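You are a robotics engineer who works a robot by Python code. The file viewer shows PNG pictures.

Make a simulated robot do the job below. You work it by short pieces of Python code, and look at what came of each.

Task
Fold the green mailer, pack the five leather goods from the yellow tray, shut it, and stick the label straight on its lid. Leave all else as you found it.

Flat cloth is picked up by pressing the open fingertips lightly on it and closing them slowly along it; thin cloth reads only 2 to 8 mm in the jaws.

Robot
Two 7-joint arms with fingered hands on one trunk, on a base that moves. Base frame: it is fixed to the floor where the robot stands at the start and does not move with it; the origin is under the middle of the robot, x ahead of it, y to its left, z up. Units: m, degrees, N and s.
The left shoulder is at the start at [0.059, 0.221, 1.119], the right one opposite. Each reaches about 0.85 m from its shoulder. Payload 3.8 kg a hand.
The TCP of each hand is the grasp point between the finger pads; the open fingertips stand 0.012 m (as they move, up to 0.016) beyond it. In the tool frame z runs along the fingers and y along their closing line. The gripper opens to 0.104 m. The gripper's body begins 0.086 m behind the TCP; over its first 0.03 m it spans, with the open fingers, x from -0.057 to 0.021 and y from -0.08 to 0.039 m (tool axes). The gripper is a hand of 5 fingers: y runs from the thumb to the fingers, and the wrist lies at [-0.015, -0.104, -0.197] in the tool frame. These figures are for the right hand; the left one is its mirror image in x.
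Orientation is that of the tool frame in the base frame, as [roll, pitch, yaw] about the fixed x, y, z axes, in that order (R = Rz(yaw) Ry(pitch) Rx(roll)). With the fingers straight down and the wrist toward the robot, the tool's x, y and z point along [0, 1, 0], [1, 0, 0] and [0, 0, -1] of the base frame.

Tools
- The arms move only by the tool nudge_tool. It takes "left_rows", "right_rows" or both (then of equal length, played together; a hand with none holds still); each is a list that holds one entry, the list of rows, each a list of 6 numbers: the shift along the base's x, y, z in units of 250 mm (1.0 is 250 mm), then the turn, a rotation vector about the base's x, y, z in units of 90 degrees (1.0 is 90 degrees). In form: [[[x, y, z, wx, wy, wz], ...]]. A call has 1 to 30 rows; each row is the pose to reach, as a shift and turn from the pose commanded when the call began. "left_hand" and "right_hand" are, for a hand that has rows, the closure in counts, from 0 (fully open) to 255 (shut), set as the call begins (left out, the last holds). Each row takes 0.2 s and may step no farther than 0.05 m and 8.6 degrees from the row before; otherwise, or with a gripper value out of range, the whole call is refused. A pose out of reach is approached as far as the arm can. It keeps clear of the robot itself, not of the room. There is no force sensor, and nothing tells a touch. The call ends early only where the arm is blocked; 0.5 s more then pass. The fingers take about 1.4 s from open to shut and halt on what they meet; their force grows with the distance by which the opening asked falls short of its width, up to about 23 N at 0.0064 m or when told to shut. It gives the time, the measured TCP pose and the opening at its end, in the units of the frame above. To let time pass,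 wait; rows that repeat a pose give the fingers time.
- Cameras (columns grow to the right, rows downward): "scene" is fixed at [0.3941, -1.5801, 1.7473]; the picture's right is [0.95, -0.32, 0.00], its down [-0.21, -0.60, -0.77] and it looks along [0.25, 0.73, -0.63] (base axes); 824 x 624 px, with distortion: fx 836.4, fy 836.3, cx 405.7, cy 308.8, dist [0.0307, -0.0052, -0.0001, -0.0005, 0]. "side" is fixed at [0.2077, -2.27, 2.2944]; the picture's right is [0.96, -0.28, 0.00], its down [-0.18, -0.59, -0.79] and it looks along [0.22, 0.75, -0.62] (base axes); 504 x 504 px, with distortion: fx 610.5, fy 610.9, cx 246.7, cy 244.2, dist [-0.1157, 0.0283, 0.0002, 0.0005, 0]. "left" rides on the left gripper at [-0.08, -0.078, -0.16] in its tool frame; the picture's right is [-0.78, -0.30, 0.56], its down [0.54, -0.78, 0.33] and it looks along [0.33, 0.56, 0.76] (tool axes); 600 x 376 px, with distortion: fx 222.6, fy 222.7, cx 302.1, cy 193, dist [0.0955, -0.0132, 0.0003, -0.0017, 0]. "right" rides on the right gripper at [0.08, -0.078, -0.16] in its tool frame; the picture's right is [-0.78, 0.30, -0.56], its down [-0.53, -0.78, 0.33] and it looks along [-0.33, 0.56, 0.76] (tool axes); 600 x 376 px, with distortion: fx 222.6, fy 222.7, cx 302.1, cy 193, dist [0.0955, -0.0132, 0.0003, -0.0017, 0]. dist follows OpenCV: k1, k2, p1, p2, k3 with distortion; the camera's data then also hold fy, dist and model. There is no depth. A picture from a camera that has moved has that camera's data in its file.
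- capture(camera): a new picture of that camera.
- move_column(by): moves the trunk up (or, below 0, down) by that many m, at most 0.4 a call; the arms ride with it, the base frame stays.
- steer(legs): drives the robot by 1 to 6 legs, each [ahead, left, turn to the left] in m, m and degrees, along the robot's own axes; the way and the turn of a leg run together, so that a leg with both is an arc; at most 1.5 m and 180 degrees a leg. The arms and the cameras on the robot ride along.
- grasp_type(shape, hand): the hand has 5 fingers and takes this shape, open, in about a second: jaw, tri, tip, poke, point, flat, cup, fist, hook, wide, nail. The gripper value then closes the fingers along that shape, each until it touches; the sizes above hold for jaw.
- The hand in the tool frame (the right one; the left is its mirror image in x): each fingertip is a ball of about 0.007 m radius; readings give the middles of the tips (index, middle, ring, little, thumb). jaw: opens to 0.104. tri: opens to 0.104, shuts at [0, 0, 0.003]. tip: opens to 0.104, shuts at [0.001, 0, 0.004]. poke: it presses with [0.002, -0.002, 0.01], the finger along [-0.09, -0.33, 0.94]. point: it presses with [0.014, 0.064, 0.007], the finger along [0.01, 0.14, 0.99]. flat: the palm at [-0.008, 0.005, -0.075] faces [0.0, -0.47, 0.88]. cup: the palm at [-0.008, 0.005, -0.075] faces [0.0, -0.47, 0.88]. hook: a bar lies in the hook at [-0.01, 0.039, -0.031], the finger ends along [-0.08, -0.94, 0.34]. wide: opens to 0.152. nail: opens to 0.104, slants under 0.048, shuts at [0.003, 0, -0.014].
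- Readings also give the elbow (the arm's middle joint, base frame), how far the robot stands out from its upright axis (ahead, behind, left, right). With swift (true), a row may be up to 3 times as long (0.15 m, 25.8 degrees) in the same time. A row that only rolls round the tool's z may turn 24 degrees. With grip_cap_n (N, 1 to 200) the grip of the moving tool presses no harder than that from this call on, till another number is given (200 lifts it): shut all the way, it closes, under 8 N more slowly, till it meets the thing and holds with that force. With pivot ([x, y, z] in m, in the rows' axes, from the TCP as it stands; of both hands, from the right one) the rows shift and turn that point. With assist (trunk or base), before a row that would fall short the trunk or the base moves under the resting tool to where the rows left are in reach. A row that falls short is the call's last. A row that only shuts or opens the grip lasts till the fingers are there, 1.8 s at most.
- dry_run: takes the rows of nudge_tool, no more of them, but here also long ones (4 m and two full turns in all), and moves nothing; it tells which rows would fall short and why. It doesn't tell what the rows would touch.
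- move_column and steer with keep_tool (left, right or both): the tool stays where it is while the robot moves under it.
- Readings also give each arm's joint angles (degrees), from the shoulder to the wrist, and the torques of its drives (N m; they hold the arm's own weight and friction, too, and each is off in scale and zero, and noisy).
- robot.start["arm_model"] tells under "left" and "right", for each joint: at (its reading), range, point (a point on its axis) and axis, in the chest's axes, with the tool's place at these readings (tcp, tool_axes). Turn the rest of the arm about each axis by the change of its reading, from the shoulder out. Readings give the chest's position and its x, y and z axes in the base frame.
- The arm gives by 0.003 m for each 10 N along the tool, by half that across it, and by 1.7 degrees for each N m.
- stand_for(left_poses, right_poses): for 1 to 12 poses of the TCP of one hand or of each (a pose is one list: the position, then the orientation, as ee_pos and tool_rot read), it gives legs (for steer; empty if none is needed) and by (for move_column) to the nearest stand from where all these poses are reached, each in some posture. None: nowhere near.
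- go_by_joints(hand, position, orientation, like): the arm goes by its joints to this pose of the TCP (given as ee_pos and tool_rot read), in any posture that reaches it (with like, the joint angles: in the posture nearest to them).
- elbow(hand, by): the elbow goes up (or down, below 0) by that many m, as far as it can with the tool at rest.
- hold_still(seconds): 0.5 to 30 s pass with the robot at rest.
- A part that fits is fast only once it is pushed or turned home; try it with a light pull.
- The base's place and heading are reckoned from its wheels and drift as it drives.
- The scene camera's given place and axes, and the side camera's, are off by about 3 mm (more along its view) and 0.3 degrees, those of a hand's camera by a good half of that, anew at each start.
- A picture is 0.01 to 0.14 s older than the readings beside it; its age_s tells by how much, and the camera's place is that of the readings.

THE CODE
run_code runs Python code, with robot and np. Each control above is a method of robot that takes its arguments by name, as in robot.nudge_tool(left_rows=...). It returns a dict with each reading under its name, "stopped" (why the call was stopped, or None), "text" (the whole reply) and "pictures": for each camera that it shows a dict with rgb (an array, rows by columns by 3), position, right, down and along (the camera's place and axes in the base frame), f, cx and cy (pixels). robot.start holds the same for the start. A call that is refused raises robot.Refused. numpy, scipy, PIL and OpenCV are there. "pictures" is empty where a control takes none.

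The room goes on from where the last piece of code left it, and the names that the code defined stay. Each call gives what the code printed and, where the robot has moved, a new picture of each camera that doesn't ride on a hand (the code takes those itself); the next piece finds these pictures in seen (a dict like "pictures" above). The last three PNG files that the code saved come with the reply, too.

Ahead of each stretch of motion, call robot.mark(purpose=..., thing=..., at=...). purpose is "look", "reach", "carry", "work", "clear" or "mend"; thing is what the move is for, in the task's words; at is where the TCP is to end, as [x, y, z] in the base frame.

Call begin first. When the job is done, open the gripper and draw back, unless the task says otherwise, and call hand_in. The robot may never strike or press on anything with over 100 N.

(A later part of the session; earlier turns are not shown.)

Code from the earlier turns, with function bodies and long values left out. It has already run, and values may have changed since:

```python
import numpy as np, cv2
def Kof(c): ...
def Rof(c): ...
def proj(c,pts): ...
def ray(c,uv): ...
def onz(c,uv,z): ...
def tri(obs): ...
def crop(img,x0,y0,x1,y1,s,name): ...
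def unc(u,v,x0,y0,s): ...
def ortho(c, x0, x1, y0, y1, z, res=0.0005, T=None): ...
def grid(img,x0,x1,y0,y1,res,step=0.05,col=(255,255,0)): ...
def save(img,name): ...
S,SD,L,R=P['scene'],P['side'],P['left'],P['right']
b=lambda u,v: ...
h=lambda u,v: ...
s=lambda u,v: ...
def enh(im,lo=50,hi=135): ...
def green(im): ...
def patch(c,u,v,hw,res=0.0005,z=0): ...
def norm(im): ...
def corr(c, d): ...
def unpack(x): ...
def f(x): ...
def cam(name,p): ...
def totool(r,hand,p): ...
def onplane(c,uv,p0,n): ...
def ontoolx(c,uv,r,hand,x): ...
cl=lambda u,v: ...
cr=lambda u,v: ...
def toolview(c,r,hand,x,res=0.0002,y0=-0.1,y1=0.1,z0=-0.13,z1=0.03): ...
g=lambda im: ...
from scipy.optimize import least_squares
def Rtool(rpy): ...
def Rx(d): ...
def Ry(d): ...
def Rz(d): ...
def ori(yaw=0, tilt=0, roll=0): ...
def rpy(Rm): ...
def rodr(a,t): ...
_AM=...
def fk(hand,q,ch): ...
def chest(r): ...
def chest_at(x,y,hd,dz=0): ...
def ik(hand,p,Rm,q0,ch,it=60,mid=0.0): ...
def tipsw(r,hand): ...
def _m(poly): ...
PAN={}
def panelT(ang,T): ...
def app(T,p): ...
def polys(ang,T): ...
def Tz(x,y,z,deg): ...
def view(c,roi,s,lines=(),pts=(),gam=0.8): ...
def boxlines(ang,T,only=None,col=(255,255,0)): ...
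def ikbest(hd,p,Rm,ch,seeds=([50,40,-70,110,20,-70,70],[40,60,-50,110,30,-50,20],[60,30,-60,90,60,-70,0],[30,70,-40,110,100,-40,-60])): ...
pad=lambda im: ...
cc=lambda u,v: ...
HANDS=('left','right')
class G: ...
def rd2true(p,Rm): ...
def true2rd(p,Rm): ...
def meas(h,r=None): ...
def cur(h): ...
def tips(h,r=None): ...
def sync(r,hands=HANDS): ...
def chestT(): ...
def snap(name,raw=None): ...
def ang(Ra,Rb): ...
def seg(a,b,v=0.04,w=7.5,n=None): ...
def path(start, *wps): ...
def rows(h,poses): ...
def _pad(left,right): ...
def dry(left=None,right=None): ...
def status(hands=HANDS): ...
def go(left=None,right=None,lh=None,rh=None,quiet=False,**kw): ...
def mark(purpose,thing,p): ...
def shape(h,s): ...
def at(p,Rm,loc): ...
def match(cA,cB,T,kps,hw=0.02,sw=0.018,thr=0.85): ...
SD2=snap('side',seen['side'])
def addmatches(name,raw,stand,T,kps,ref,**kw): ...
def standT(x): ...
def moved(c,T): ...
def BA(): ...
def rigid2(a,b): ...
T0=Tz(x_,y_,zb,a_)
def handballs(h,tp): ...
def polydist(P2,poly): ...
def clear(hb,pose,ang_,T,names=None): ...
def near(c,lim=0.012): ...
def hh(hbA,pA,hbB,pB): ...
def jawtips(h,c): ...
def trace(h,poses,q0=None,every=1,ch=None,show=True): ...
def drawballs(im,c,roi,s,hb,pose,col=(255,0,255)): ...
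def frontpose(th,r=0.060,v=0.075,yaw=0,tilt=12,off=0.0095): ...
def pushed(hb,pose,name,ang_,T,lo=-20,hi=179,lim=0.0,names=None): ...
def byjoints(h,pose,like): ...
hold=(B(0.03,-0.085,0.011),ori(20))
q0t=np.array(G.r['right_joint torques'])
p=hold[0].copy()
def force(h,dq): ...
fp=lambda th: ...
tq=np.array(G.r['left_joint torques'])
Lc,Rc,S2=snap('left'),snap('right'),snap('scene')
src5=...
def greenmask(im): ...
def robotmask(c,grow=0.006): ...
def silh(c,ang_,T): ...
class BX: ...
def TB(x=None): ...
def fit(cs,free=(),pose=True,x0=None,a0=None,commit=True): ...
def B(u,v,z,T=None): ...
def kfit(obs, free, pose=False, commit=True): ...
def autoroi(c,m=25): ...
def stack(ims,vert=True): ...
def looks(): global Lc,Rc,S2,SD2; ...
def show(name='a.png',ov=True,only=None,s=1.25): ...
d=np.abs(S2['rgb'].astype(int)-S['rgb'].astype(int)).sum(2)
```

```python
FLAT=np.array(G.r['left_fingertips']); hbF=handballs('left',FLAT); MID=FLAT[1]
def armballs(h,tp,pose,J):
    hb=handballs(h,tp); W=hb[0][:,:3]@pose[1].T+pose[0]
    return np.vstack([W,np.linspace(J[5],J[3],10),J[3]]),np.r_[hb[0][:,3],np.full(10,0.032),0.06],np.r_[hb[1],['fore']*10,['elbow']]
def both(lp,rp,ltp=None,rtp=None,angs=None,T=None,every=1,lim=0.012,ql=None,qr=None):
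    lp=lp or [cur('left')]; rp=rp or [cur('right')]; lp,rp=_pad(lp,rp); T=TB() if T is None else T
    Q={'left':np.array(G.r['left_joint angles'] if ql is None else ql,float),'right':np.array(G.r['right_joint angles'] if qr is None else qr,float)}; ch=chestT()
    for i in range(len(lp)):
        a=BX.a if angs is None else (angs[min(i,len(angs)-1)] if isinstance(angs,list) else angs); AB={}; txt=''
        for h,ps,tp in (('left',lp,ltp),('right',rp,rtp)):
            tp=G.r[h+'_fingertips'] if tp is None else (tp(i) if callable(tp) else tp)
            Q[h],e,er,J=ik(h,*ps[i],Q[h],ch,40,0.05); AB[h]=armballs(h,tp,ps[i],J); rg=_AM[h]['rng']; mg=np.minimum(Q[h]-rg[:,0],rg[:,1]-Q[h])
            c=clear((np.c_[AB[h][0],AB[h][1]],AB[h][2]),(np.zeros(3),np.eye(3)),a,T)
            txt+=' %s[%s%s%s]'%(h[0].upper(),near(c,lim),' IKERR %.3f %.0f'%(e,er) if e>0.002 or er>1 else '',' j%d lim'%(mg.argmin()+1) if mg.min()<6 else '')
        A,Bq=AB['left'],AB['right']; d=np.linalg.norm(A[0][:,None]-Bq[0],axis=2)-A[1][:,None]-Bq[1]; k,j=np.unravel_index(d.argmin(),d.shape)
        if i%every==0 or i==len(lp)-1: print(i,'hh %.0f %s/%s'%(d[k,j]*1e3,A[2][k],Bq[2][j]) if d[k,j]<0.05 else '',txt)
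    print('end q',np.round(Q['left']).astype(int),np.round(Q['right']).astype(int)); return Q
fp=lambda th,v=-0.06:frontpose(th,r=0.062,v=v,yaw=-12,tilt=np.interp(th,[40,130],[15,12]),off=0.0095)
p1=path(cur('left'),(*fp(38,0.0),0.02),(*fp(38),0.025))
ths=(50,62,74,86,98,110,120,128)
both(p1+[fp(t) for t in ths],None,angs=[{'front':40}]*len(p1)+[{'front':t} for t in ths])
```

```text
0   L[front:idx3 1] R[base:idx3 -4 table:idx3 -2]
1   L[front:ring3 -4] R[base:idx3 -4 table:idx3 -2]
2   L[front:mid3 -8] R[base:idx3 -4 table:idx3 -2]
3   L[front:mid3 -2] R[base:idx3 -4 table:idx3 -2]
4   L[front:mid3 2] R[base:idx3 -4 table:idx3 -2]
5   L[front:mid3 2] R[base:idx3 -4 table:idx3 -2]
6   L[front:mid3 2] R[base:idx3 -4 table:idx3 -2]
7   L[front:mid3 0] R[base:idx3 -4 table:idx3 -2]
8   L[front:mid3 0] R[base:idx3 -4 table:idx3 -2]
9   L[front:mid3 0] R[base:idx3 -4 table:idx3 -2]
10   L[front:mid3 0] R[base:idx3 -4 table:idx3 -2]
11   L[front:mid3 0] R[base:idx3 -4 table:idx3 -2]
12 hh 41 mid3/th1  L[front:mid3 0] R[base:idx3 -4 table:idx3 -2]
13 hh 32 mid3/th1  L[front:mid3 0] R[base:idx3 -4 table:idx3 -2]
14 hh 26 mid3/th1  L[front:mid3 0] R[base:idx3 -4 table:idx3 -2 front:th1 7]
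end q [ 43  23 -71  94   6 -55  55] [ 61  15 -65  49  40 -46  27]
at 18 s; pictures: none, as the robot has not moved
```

```python
mark('mend','green mailer: front wall',fp(128)[0])
go(left=p1)
looks(); fit([S2,SD2,Lc],['front']); show(); print(np.round(app(np.linalg.inv(TB()),tips('left')),4)); status(['right'])
```

```text
left t 20.5 p [ 0.397  -0.5013  0.7866] off mm [-1.1 -0.8  1.6] deg 0.2 gap 0.0 q [ 40  31 -82 107  -9 -58  72]
box [ 0.634  -0.4425  1.625 ] {'front': 34.5}
scene roi (196, 186, 567, 449) scale 2.022
[[-0.1581 -0.0828  0.0288]
 [-0.1405 -0.0651  0.0321]
 [-0.1451 -0.0405  0.0331]
 [-0.1644 -0.0132  0.0377]
 [-0.2061 -0.1014  0.0434]]
  right t 20.5 p [ 0.6501 -0.524   0.8158] off mm [-0.2  2.3  6.3] deg 0.6 gap 0.0197 q [ 62  15 -66  50  41 -46  28]
at 21 s; pictures: scene, side, a.png
```

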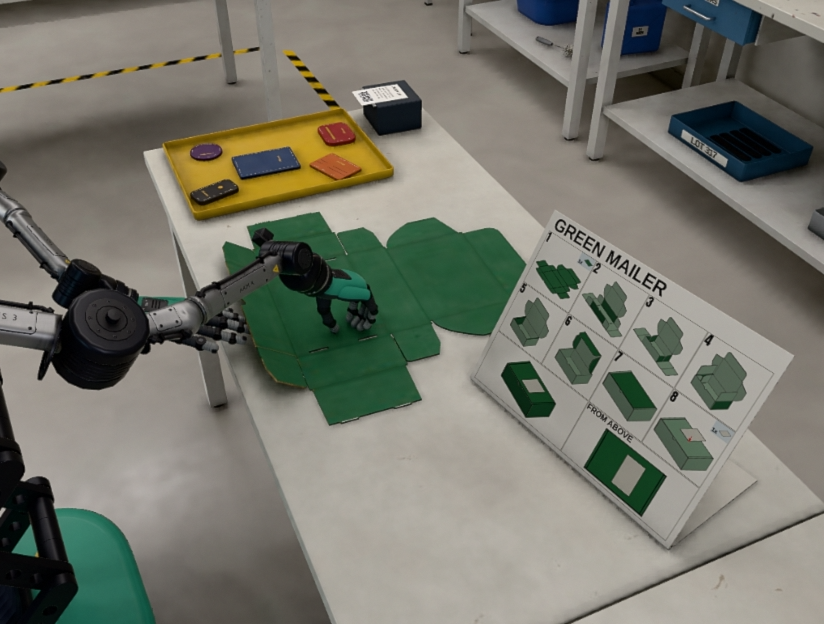

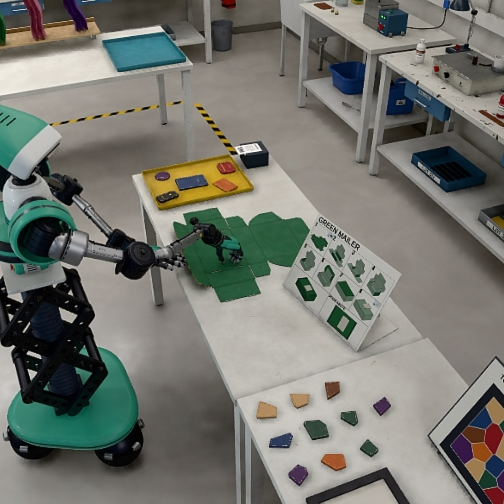

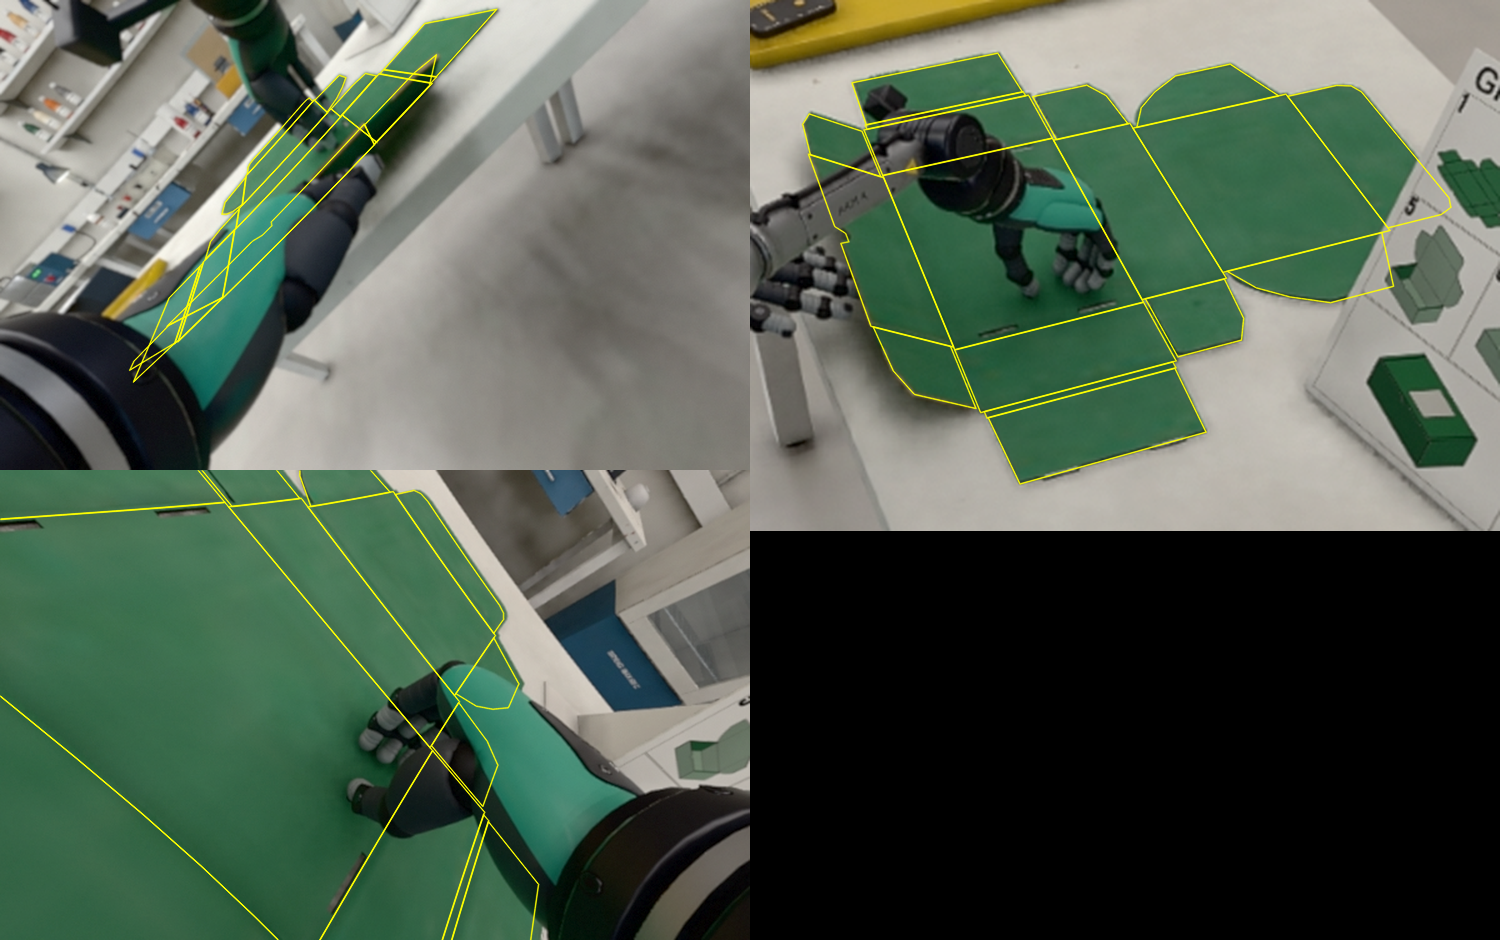

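```python
T0=TB()
fp=lambda th,v=-0.072:frontpose(th,r=0.060,v=v,yaw=-12,tilt=np.interp(th,[40,130],[15,12]),off=0.0095)
mark('work','green mailer: front wall',fp(132)[0])
go(left=[fp(t) for t in (48,60,72,84,96,108,118,126,132)])
looks(); fit([S2,SD2,Lc],['front'],a0={'front':130}); show(); print(np.round(app(np.linalg.inv(TB()),tips('left')),4),G.r['left_fingertips'],G.r['left_joint torques']); status(['right']); tq=np.array(G.r['left_joint torques'])
```

```text
left t 22.8 p [ 0.4853 -0.5088  0.8143] off mm [-1.2 -3.7  3.8] deg 0.4 gap 0.0 q [ 49  23 -78  92   7 -54  62]
box [ 0.6375 -0.4435  1.8   ] {'front': 119.5}
scene roi (222, 186, 569, 449) scale 2.161
[[-0.0724 -0.0919  0.0534]
 [-0.0546 -0.0754  0.0553]
 [-0.0585 -0.0499  0.0566]
 [-0.0781 -0.0237  0.0612]
 [-0.1195 -0.1104  0.0693]] [[-0.0108, 0.0937, -0.0216], [0.0095, 0.1071, -0.0207], [0.0333, 0.0976, -0.0241], [0.054, 0.0738, -0.0341], [-0.0402, 0.0568, -0.0459]] [7.97, 0.16, 5.42, 2.71, -0.93, 0.34, 0.2]
  right t 22.8 p [ 0.6503 -0.5247  0.8153] off mm [0.  1.6 5.8] deg 0.4 gap 0.0177 q [ 62  15 -66  49  42 -46  27]
at 23 s; pictures: scene, side, a.png
```

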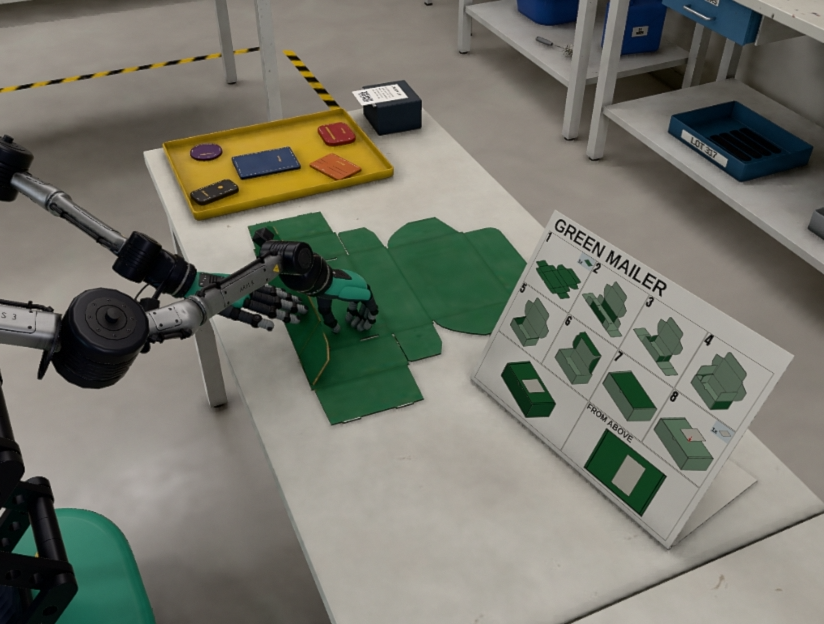

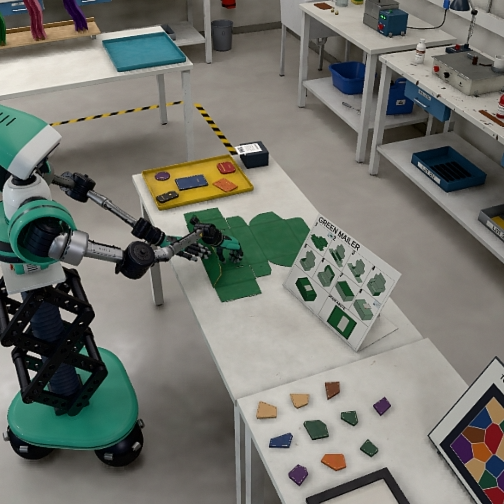

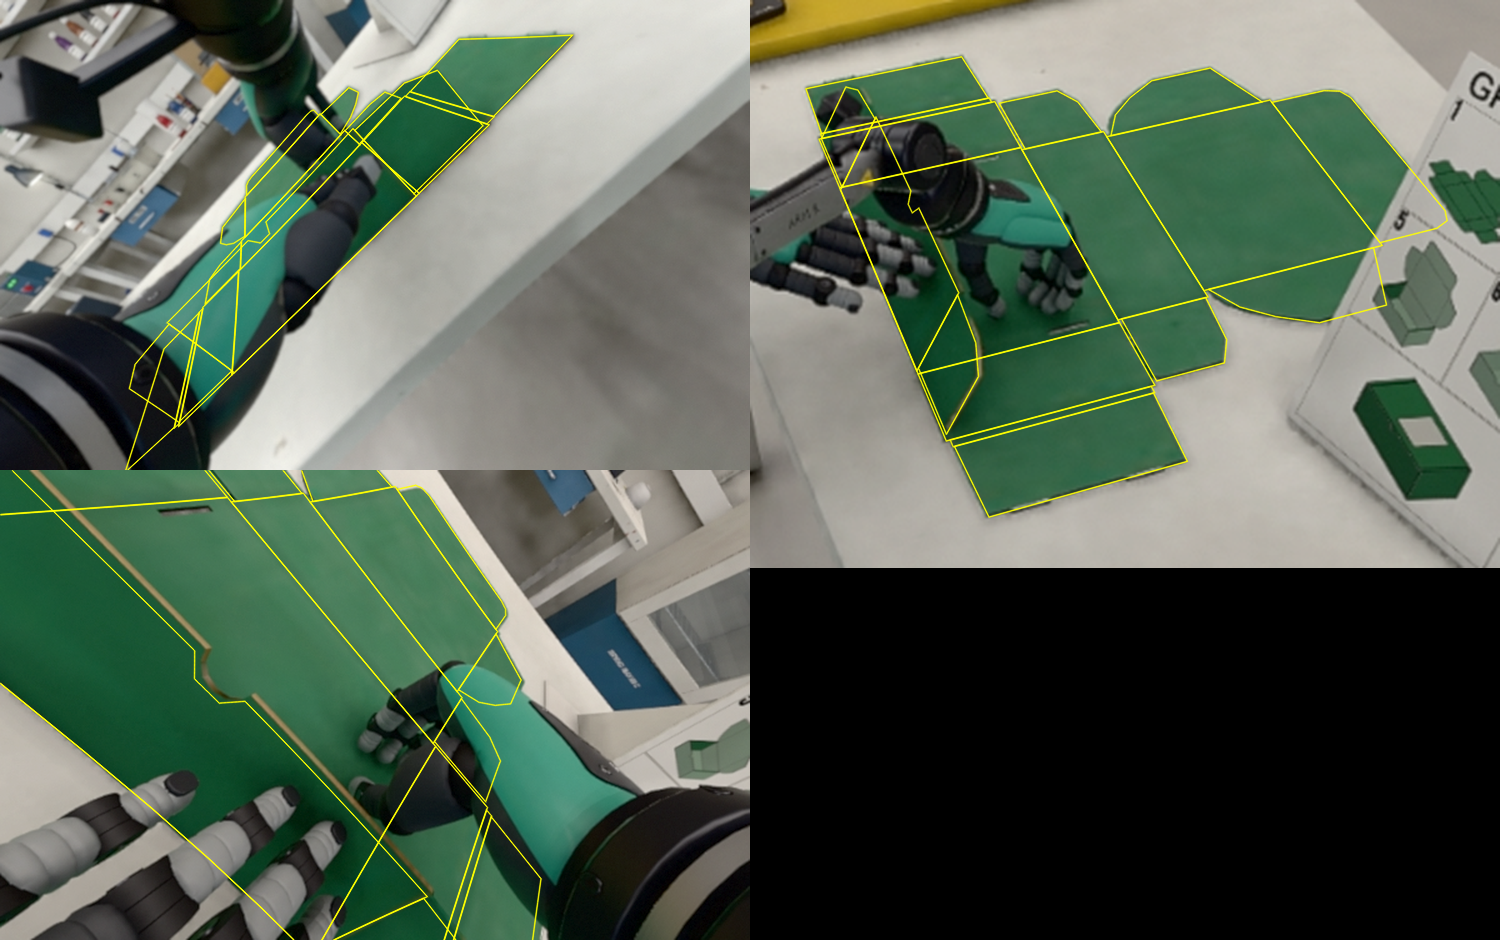

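```python
T0=TB()
mark('clear','green mailer: front wall',fp(62)[0])
go(left=[fp(t) for t in (112,96,80,62)])
looks(); fit([S2,SD2,Lc],['front'],a0={'front':80}); show(); print(np.round(app(np.linalg.inv(TB()),tips('left')),4),G.r['left_joint torques']); status(['right'])
```

```text
left t 24.1 p [ 0.4221 -0.51    0.8057] off mm [-0.2 -1.2  1.6] deg 0.1 gap 0.0 q [ 43  28 -81 104  -4 -59  69]
box [ 0.637  -0.4435  1.8   ] {'front': 62.5}
scene roi (210, 186, 568, 449) scale 2.095
[[-0.1351 -0.0904  0.0476]
 [-0.1181 -0.0721  0.0517]
 [-0.1228 -0.0485  0.051 ]
 [-0.1415 -0.0212  0.056 ]
 [-0.1838 -0.1092  0.0621]] [7.07, -0.55, 4.69, 4.23, -0.95, 0.67, 0.06]
  right t 24.1 p [ 0.6509 -0.5259  0.8156] off mm [0.6 0.4 6.1] deg 0.4 gap 0.0192 q [ 62  15 -66  49  42 -46  27]
at 24 s; pictures: scene, side, a.png
```

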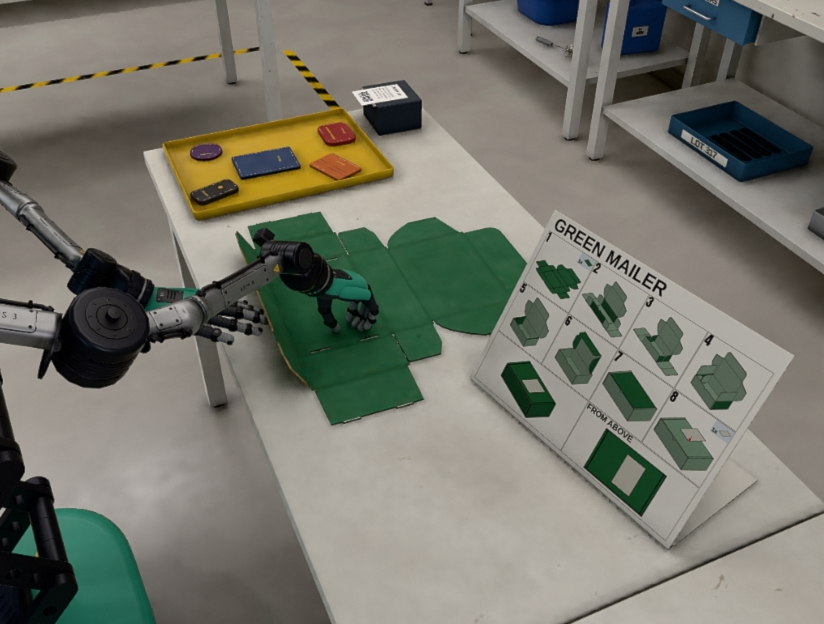

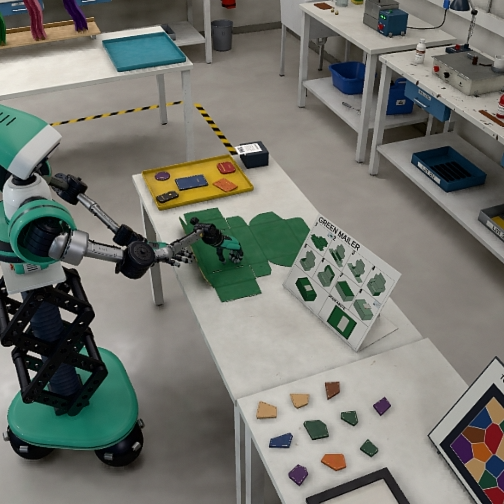

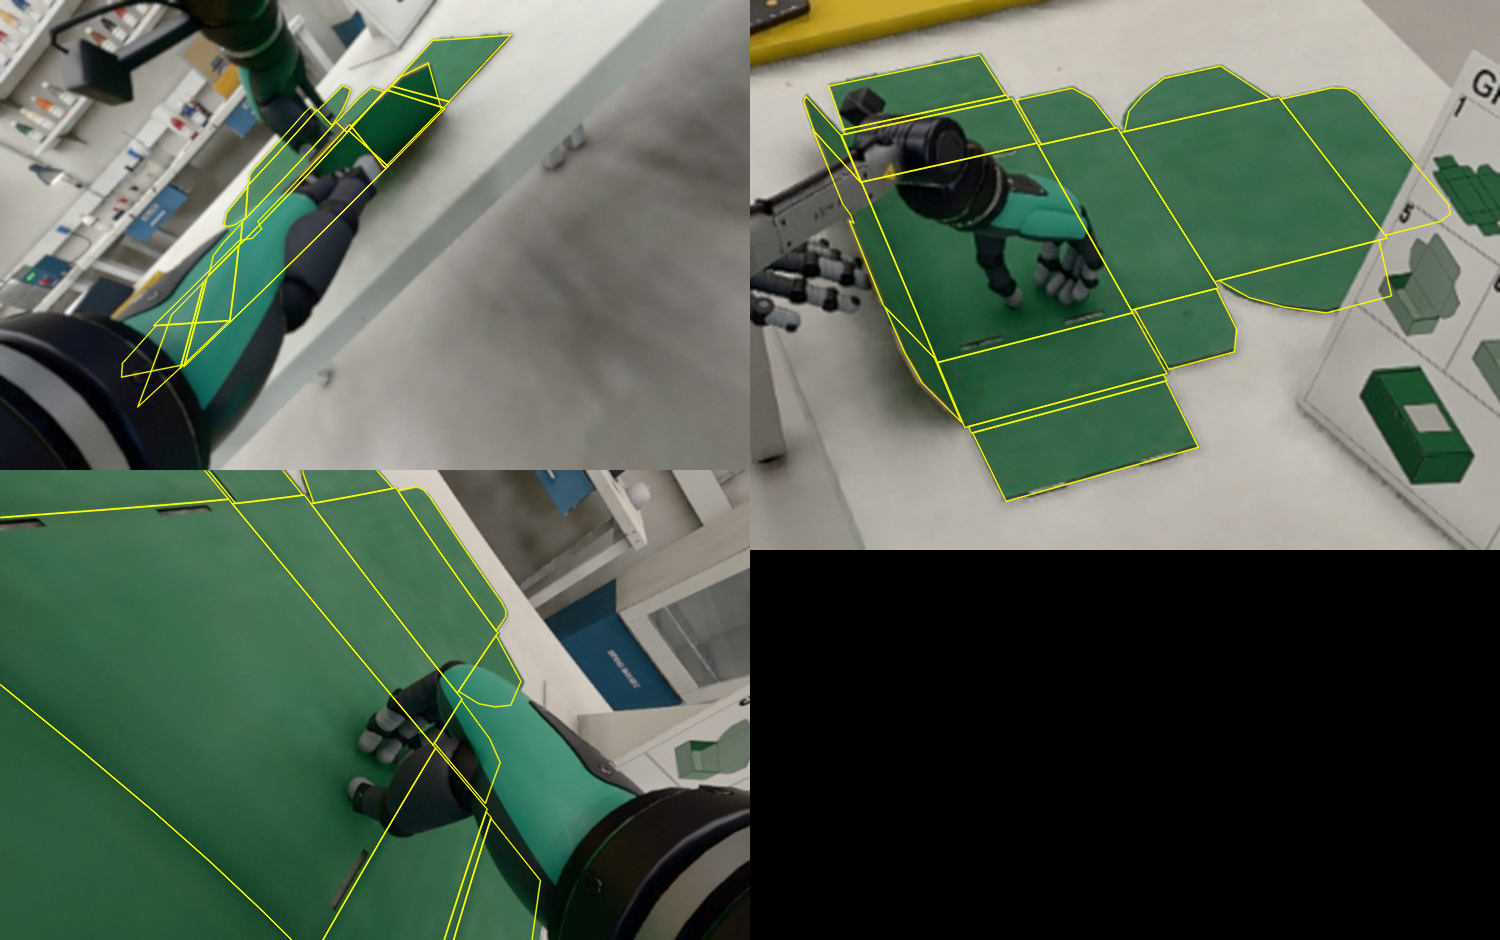

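```python
T0=TB()
lp=[frontpose(t,r=r_,v=-0.072,yaw=-12,tilt=13) for t,r_ in ((46,0.061),(32,0.064),(24,0.066))]
h2=B(0.046,-0.075,0); h2[2]=0.8095; c0=cur('right')
rp=[c0]*3+path(c0,(c0[0]+[0.002,0,0.014],ori(18),0.014),(h2+[0,0,0.014],ori(10),0.02),(h2,ori(10),0.007))
both(lp,rp,angs={'front':20},every=2)
mark('reach','green mailer',h2)
go(left=lp,right=rp)
looks(); fit([S2,SD2,Lc],['front'],a0={'front':40}); show(); print(np.round(app(np.linalg.inv(TB()),tips('left')),4),G.r['left_joint torques'])
```

```text
0   L[front:idx3 3] R[base:th3 -4 table:th3 -2]
2   L[front:mid3 -8 table:idx3 11] R[base:th3 -4 table:th3 -2]
4   L[front:mid3 -8 table:idx3 11] R[base:th3 10 table:th3 12]
6   L[front:mid3 -8 table:idx3 11] R[base:th3 2 table:th3 4]
7   L[front:mid3 -8 table:idx3 11] R[base:th3 -4 table:th3 -2 back:ring3 9]
end q [ 33  28 -76 104  -9 -57  66] [ 69  -4 -64  14  41 -38  26]
  left t 26.2 p [ 0.3931 -0.5104  0.7766] off mm [-0.2 -0.9  0.6] deg 0.3 gap 0.0 q [ 40  29 -83 104  -8 -59  72]
  right t 26.2 p [ 0.6853 -0.5164  0.8152] off mm [-0.   0.6  5.7] deg 0.4 gap 0.0196 q [ 68  -2 -64  19  40 -40  28]
box [ 0.6365 -0.4425  1.8   ] {'front': 59.0}
scene roi (207, 186, 568, 449) scale 2.078
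[[-0.1652 -0.0916  0.0165]
 [-0.1471 -0.0734  0.0168]
 [-0.1506 -0.0492  0.0205]
 [-0.1682 -0.022   0.0277]
 [-0.2114 -0.1101  0.0321]] [5.85, -0.32, 4.28, 4.5, -1.04, 0.71, 0.19]
at 26 s; pictures: scene, side, a.png
```

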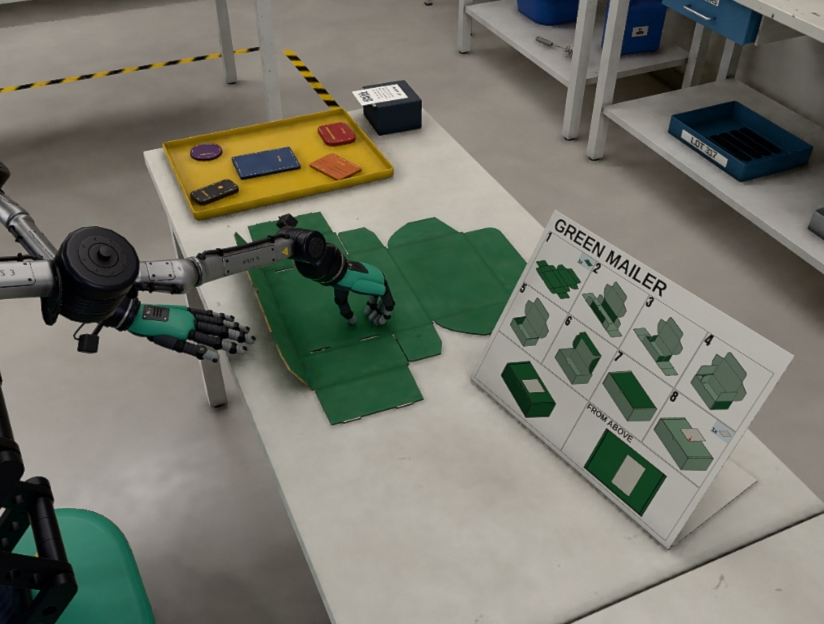

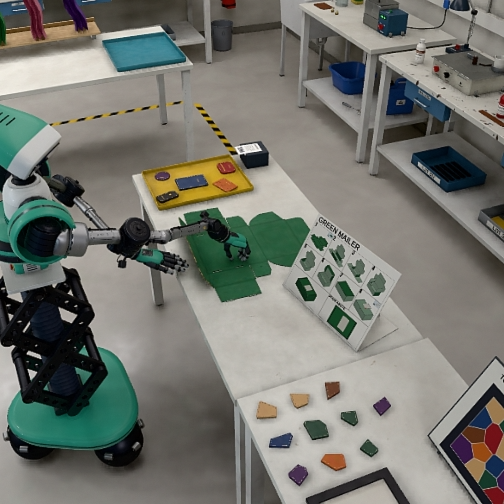

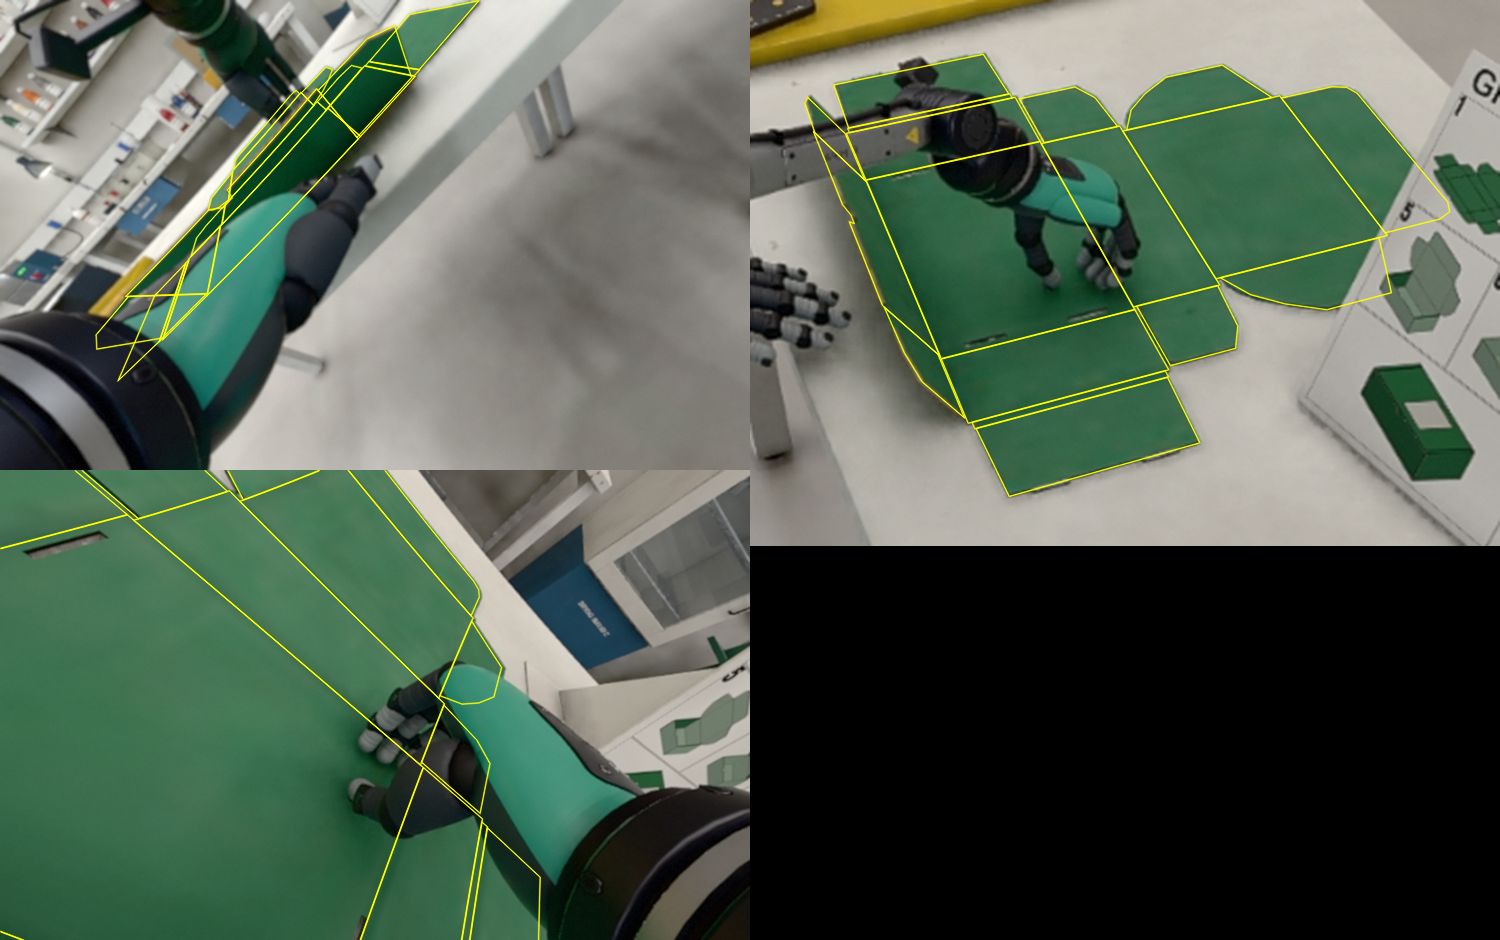

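```python
T0=TB()
fp=lambda th,v=-0.068:frontpose(th,r=0.060,v=v,yaw=-12,tilt=np.interp(th,[40,130,170],[14,12,6]),off=0.0085)
ths=(42,60,76,92,108,124,138,150,159,166)
both([fp(t) for t in ths],None,angs=[{'front':t} for t in ths],every=3)
mark('work','green mailer: front wall',fp(166)[0])
go(left=[fp(t) for t in ths])
looks(); fit([S2,SD2,Lc],[],a0={'front':162}); t=app(np.linalg.inv(TB()),tips('left')); print(np.round(t,4),G.r['left_joint torques'])
print('angle by tip',np.degrees(np.arctan2(t[1,2],-(t[1,0]+0.082))+np.arcsin(0.009/np.hypot(t[1,2],t[1,0]+0.082))))
show()
```

```text
0   L[front:ring3 1] R[base:th3 -4 table:th3 -2 back:ring3 8]
3   L[front:mid3 0] R[base:th3 -4 table:th3 -2 back:ring3 8]
6 hh 42 mid3/th1  L[front:mid3 -2] R[base:th3 -4 table:th3 -2 back:ring3 8]
9 hh 33 mid3/th2  L[front:mid3 -3] R[base:th3 -4 table:th3 -2 back:ring3 8]
end q [ 49  17 -74  81  15 -52  52] [ 69  -4 -64  14  42 -38  26]
  left t 28.7 p [ 0.5089 -0.503   0.7988] off mm [ 0.2 -3.2  6.8] deg 2.2 gap 0.0 q [ 52  19 -79  83  14 -51  57]
box [ 0.6515 -0.4425  3.2   ] {'front': 162.0}
[[-0.0635 -0.0866  0.032 ]
 [-0.0398 -0.0704  0.0407]
 [-0.047  -0.0453  0.0355]
 [-0.0638 -0.0172  0.0445]
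 [-0.1089 -0.1042  0.0508]] [7.27, 1.35, 4.45, 0.9, -0.47, 0.05, 0.26]
angle by tip 144.87643188091448
scene roi (226, 185, 574, 446) scale 2.155
at 29 s; pictures: scene, side, a.png
```

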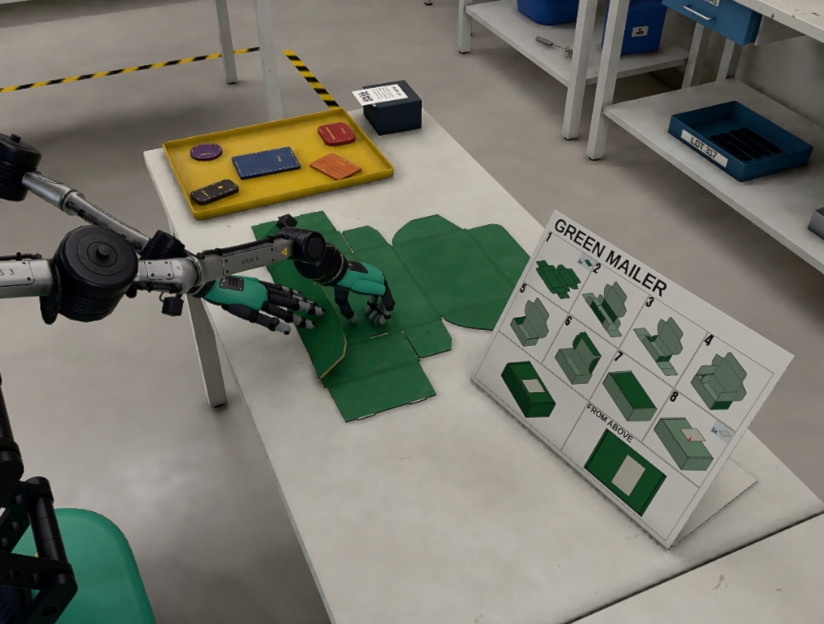

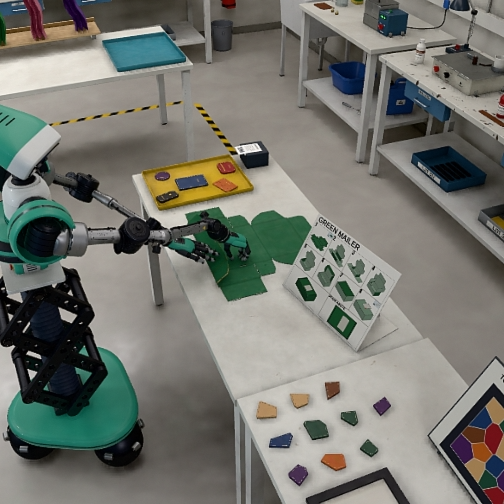

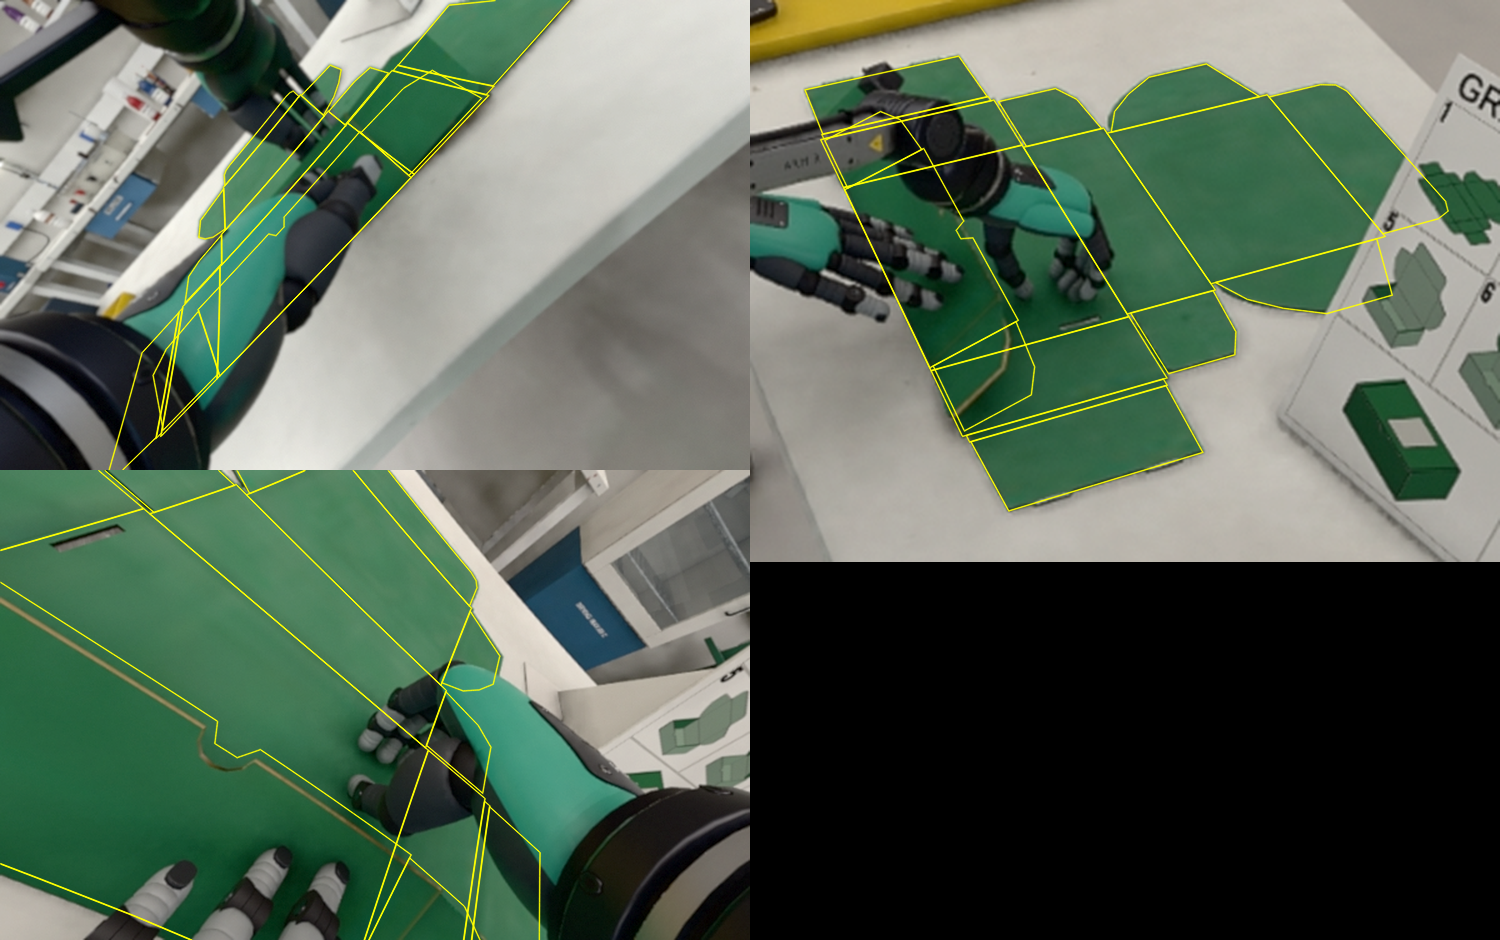

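```python
pr_=lambda u,v,s=1.25:unc(u,v-470,0,0,s); pl_=lambda u,v,s=1.25:unc(u,v,0,0,s)
kfit([(Rc,'front',(-0.159,0.012),pr_(204,726)),(Rc,'front',(-0.159,-0.012),pr_(256,761)),(S2,'efR',(-0.141,-0.199),unc(1005-750,366,226,185,2.155))],['front'])
print(G.r['left_fingertips'],G.r['right_fingertips']); status()
T0=TB()
mark('clear','green mailer: front wall',fp(58)[0])
go(left=[fp(t) for t in (138,118,98,78,60)])
looks(); fit([S2,SD2,Lc],['front'],a0={'front':72}); t=app(np.linalg.inv(TB()),tips('left'))
print('angle by tip',np.degrees(np.arctan2(t[1,2],-(t[1,0]+0.082))+np.arcsin(0.009/np.hypot(t[1,2],t[1,0]+0.082))))
show()
```

```text
box [ 0.6515 -0.4425  3.2   ] {'front': 141.2} res [-2.9 -0.  -1.7 -0.6  5.5  6.3]
[[-0.0113, 0.0927, -0.0213], [0.0106, 0.1124, -0.027], [0.0329, 0.0982, -0.0239], [0.0556, 0.0763, -0.0364], [-0.0402, 0.0568, -0.0459]] [[0.0061, 0.0158, 0.0036], [-0.0115, 0.0153, 0.0037], [-0.0273, 0.0173, 0.001], [-0.0426, 0.0194, -0.0125], [0.0014, -0.0158, 0.003]]
  left t 28.7 p [ 0.5089 -0.503   0.7988] off mm [ 0.2 -3.2  6.8] deg 2.2 gap 0.0 q [ 52  19 -79  83  14 -51  57]
  right t 28.7 p [ 0.6856 -0.5162  0.8151] off mm [0.3 0.8 5.6] deg 0.6 gap 0.0197 q [ 69  -2 -64  18  40 -39  28]
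  left t 30.3 p [ 0.4388 -0.5072  0.8063] off mm [ 2.2 -0.7  1.8] deg 0.3 gap 0.0 q [ 45  27 -81 101   0 -58  68]
box [ 0.6515 -0.4415  3.2   ] {'front': 68.0}
angle by tip 61.68720771129124
scene roi (218, 185, 574, 446) scale 2.107
at 30 s; pictures: scene, side, a.png
```

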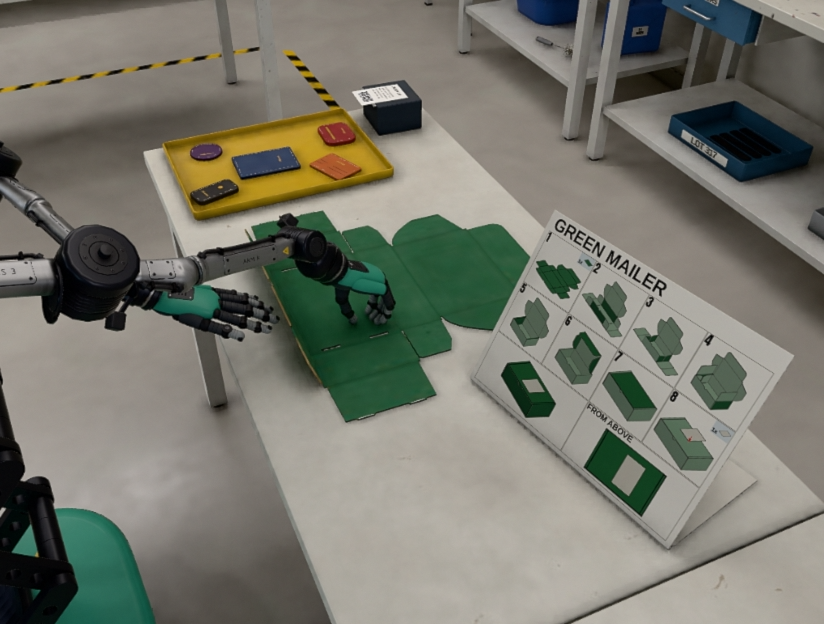

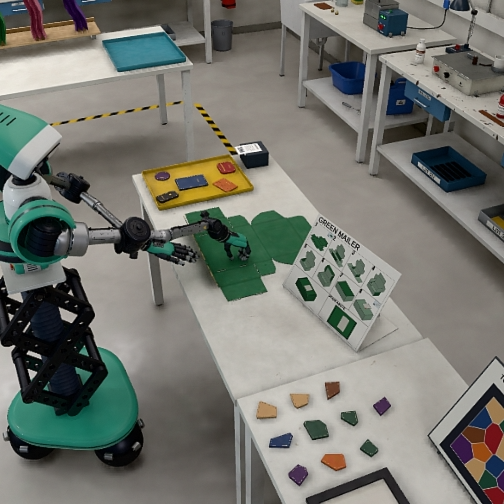

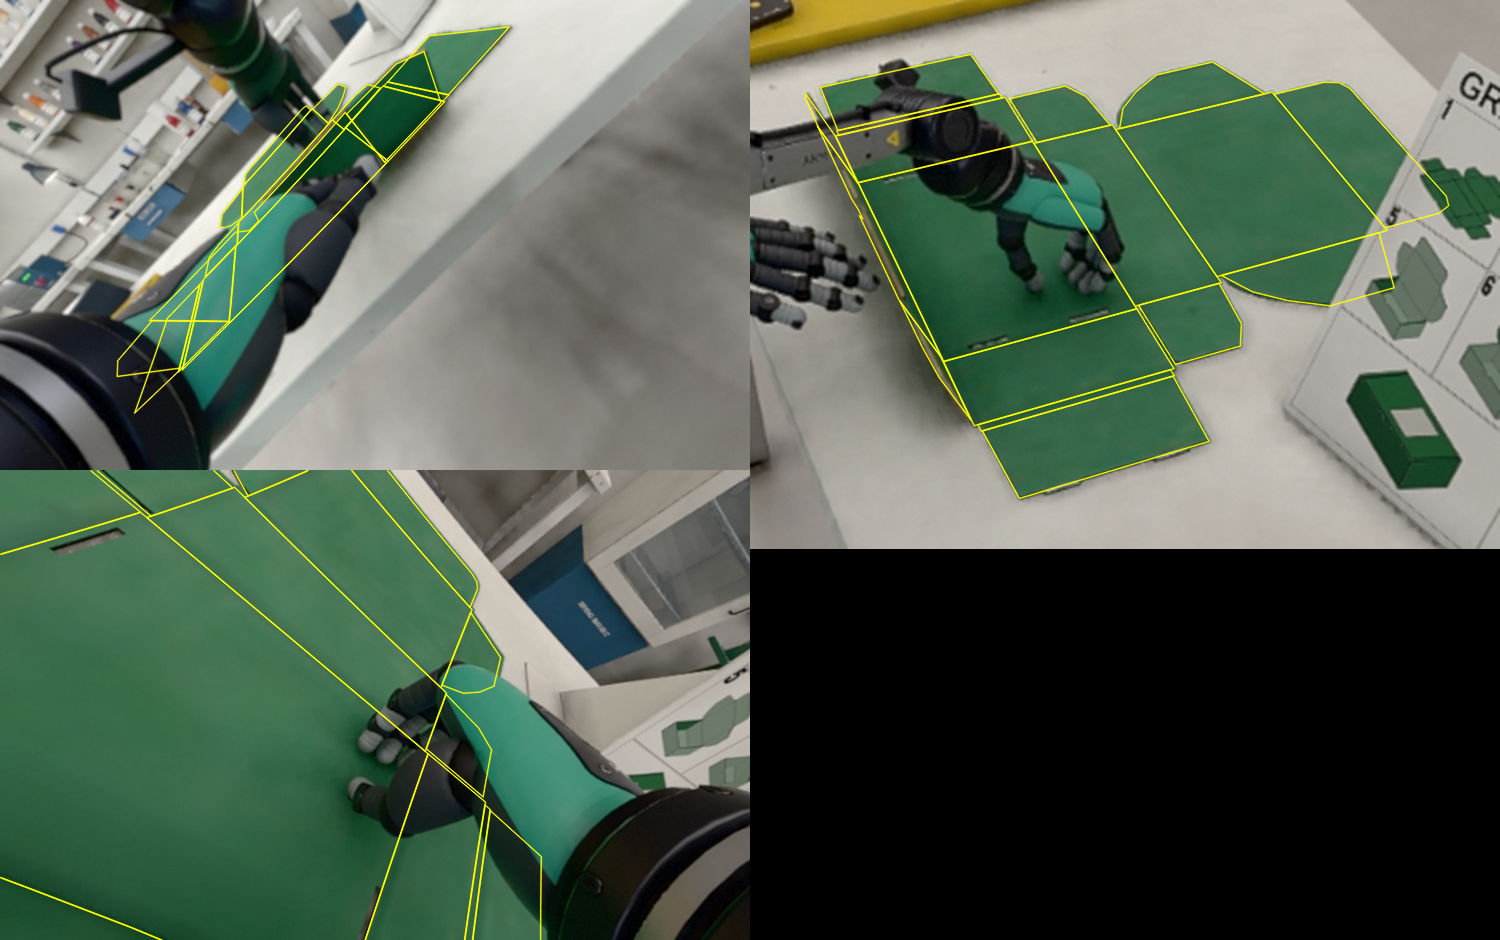

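```python
BX.a={'front':68}; T0=TB(); by=BX.x[2]
def wallpt(th,a,v,T=None,n=-0.001): 
    t=np.radians(th); return B(-0.082-a*np.cos(t)+n*np.sin(t),v,a*np.sin(t)+n*np.cos(t),T)
pin=(wallpt(72,0.042,0.01),ori(by,16)); zt=pin[1][:,2]
c0=cur('right')
rp=path(c0,(c0[0]+[-0.01,0,0.05],ori(10,2),0.03),(pin[0]-zt*0.075+[0.03,-0.01,0.0],ori(by,12),0.03),(pin[0]-zt*0.055,pin[1],0.025),(*pin,0.018))
lp=path(cur('left'),at([0.44,-0.43,0.88],ori(-15,14),MID),at([0.33,-0.25,0.90],ori(-35,28),MID))
print(len(lp),len(rp)); both(lp,rp,rtp=jawtips('right',150),every=2)
# the turn
TA=np.array([0.531,-0.54,94.3]); x0=BX.x.copy()
def boxpath(s): return np.array([np.interp(s,[0,0.35,1],[x0[0],0.555,TA[0]]),np.interp(s,[0,0.2,0.75,1],[x0[1],-0.455,TA[1],TA[1]]),np.interp(s,[0,0.1,1],[x0[2],x0[2]+2,TA[2]])])
def carried(pose,xa,xb,dz=0):
    M=TB(xb)@np.linalg.inv(TB(xa)); return app(M,pose[0])+[0,0,dz],M[:3,:3]@pose[1]
def segd(P,a,b):
    a=np.array(a); b=np.array(b); t=np.clip((P-a)@(b-a)/((b-a)@(b-a)),0,1); return np.linalg.norm(P-a-t[:,None]*(b-a),axis=1).min()
def around(x,a=None):
    P=np.vstack([np.vstack([np.linspace(p,q,12) for p,q in zip(pl,np.roll(pl,-1,0))]) for pl in polys(BX.a if a is None else a,TB(x)).values()])[:,:2]
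    return round(min(segd(P,(0.81,-0.706),(0.99,-0.648)),segd(P,(0.81,-0.706),(0.933,-1.083))),3),round(segd(P,(0.455,-0.107),(0.895,-0.07)),3)
ss=np.linspace(0,1,19)[1:]; print([around(boxpath(s)) for s in ss[::2]])
turn=[carried(pin,x0,boxpath(s)) for s in ss]
_=trace('right',rp+turn,every=5)
```

```text
9 11
0   L[] R[]
2   L[] R[]
4   L[] R[]
6   L[] R[]
8   L[ j7 lim] R[]
10   L[ j7 lim] R[]
end q [-54 120 -17 116 -99 -52 171] [ 53  14 -74  79  -1 -69  79]
[(np.float64(0.056), np.float64(0.066)), (np.float64(0.073), np.float64(0.064)), (np.float64(0.055), np.float64(0.074)), (np.float64(0.044), np.float64(0.084)), (np.float64(0.043), np.float64(0.074)), (np.float64(0.038), np.float64(0.053)), (np.float64(0.028), np.float64(0.046)), (np.float64(0.034), np.float64(0.039)), (np.float64(0.079), np.float64(0.041))]
0 [ 66   8 -66  39  35 -48  38] err 0.000 0.0 elb [ 0.31 -0.73  1.1 ] wr [ 0.58 -0.55  1.03]
5 [ 60  18 -70  83  13 -73  69] err 0.000 0.0 elb [ 0.29 -0.78  1.08] wr [ 0.44 -0.48  1.08]
10 [ 53  14 -74  79  -1 -69  79] err 0.000 0.0 elb [ 0.27 -0.76  1.04] wr [ 0.4  -0.46  1.  ]
15 [ 46  37 -74 106   2 -57  68] err 0.000 0.0 elb [ 0.24 -0.88  1.05] wr [ 0.35 -0.57  1.  ]
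20 [ 58  58 -86 107  36 -20  33] err 0.000 0.0 elb [ 0.22 -0.96  1.13] wr [ 0.39 -0.71  1.  ]
25 [  98   48 -137   83    9   30   66] err 0.000 0.0 elb [ 0.28 -0.92  1.22] wr [ 0.49 -0.79  1.  ]
28 [  84   42 -118   62  -14   54   73] err 0.000 0.0 elb [ 0.29 -0.89  1.18] wr [ 0.55 -0.79  1.  ]
at 30 s; pictures: none, as the robot has not moved
```

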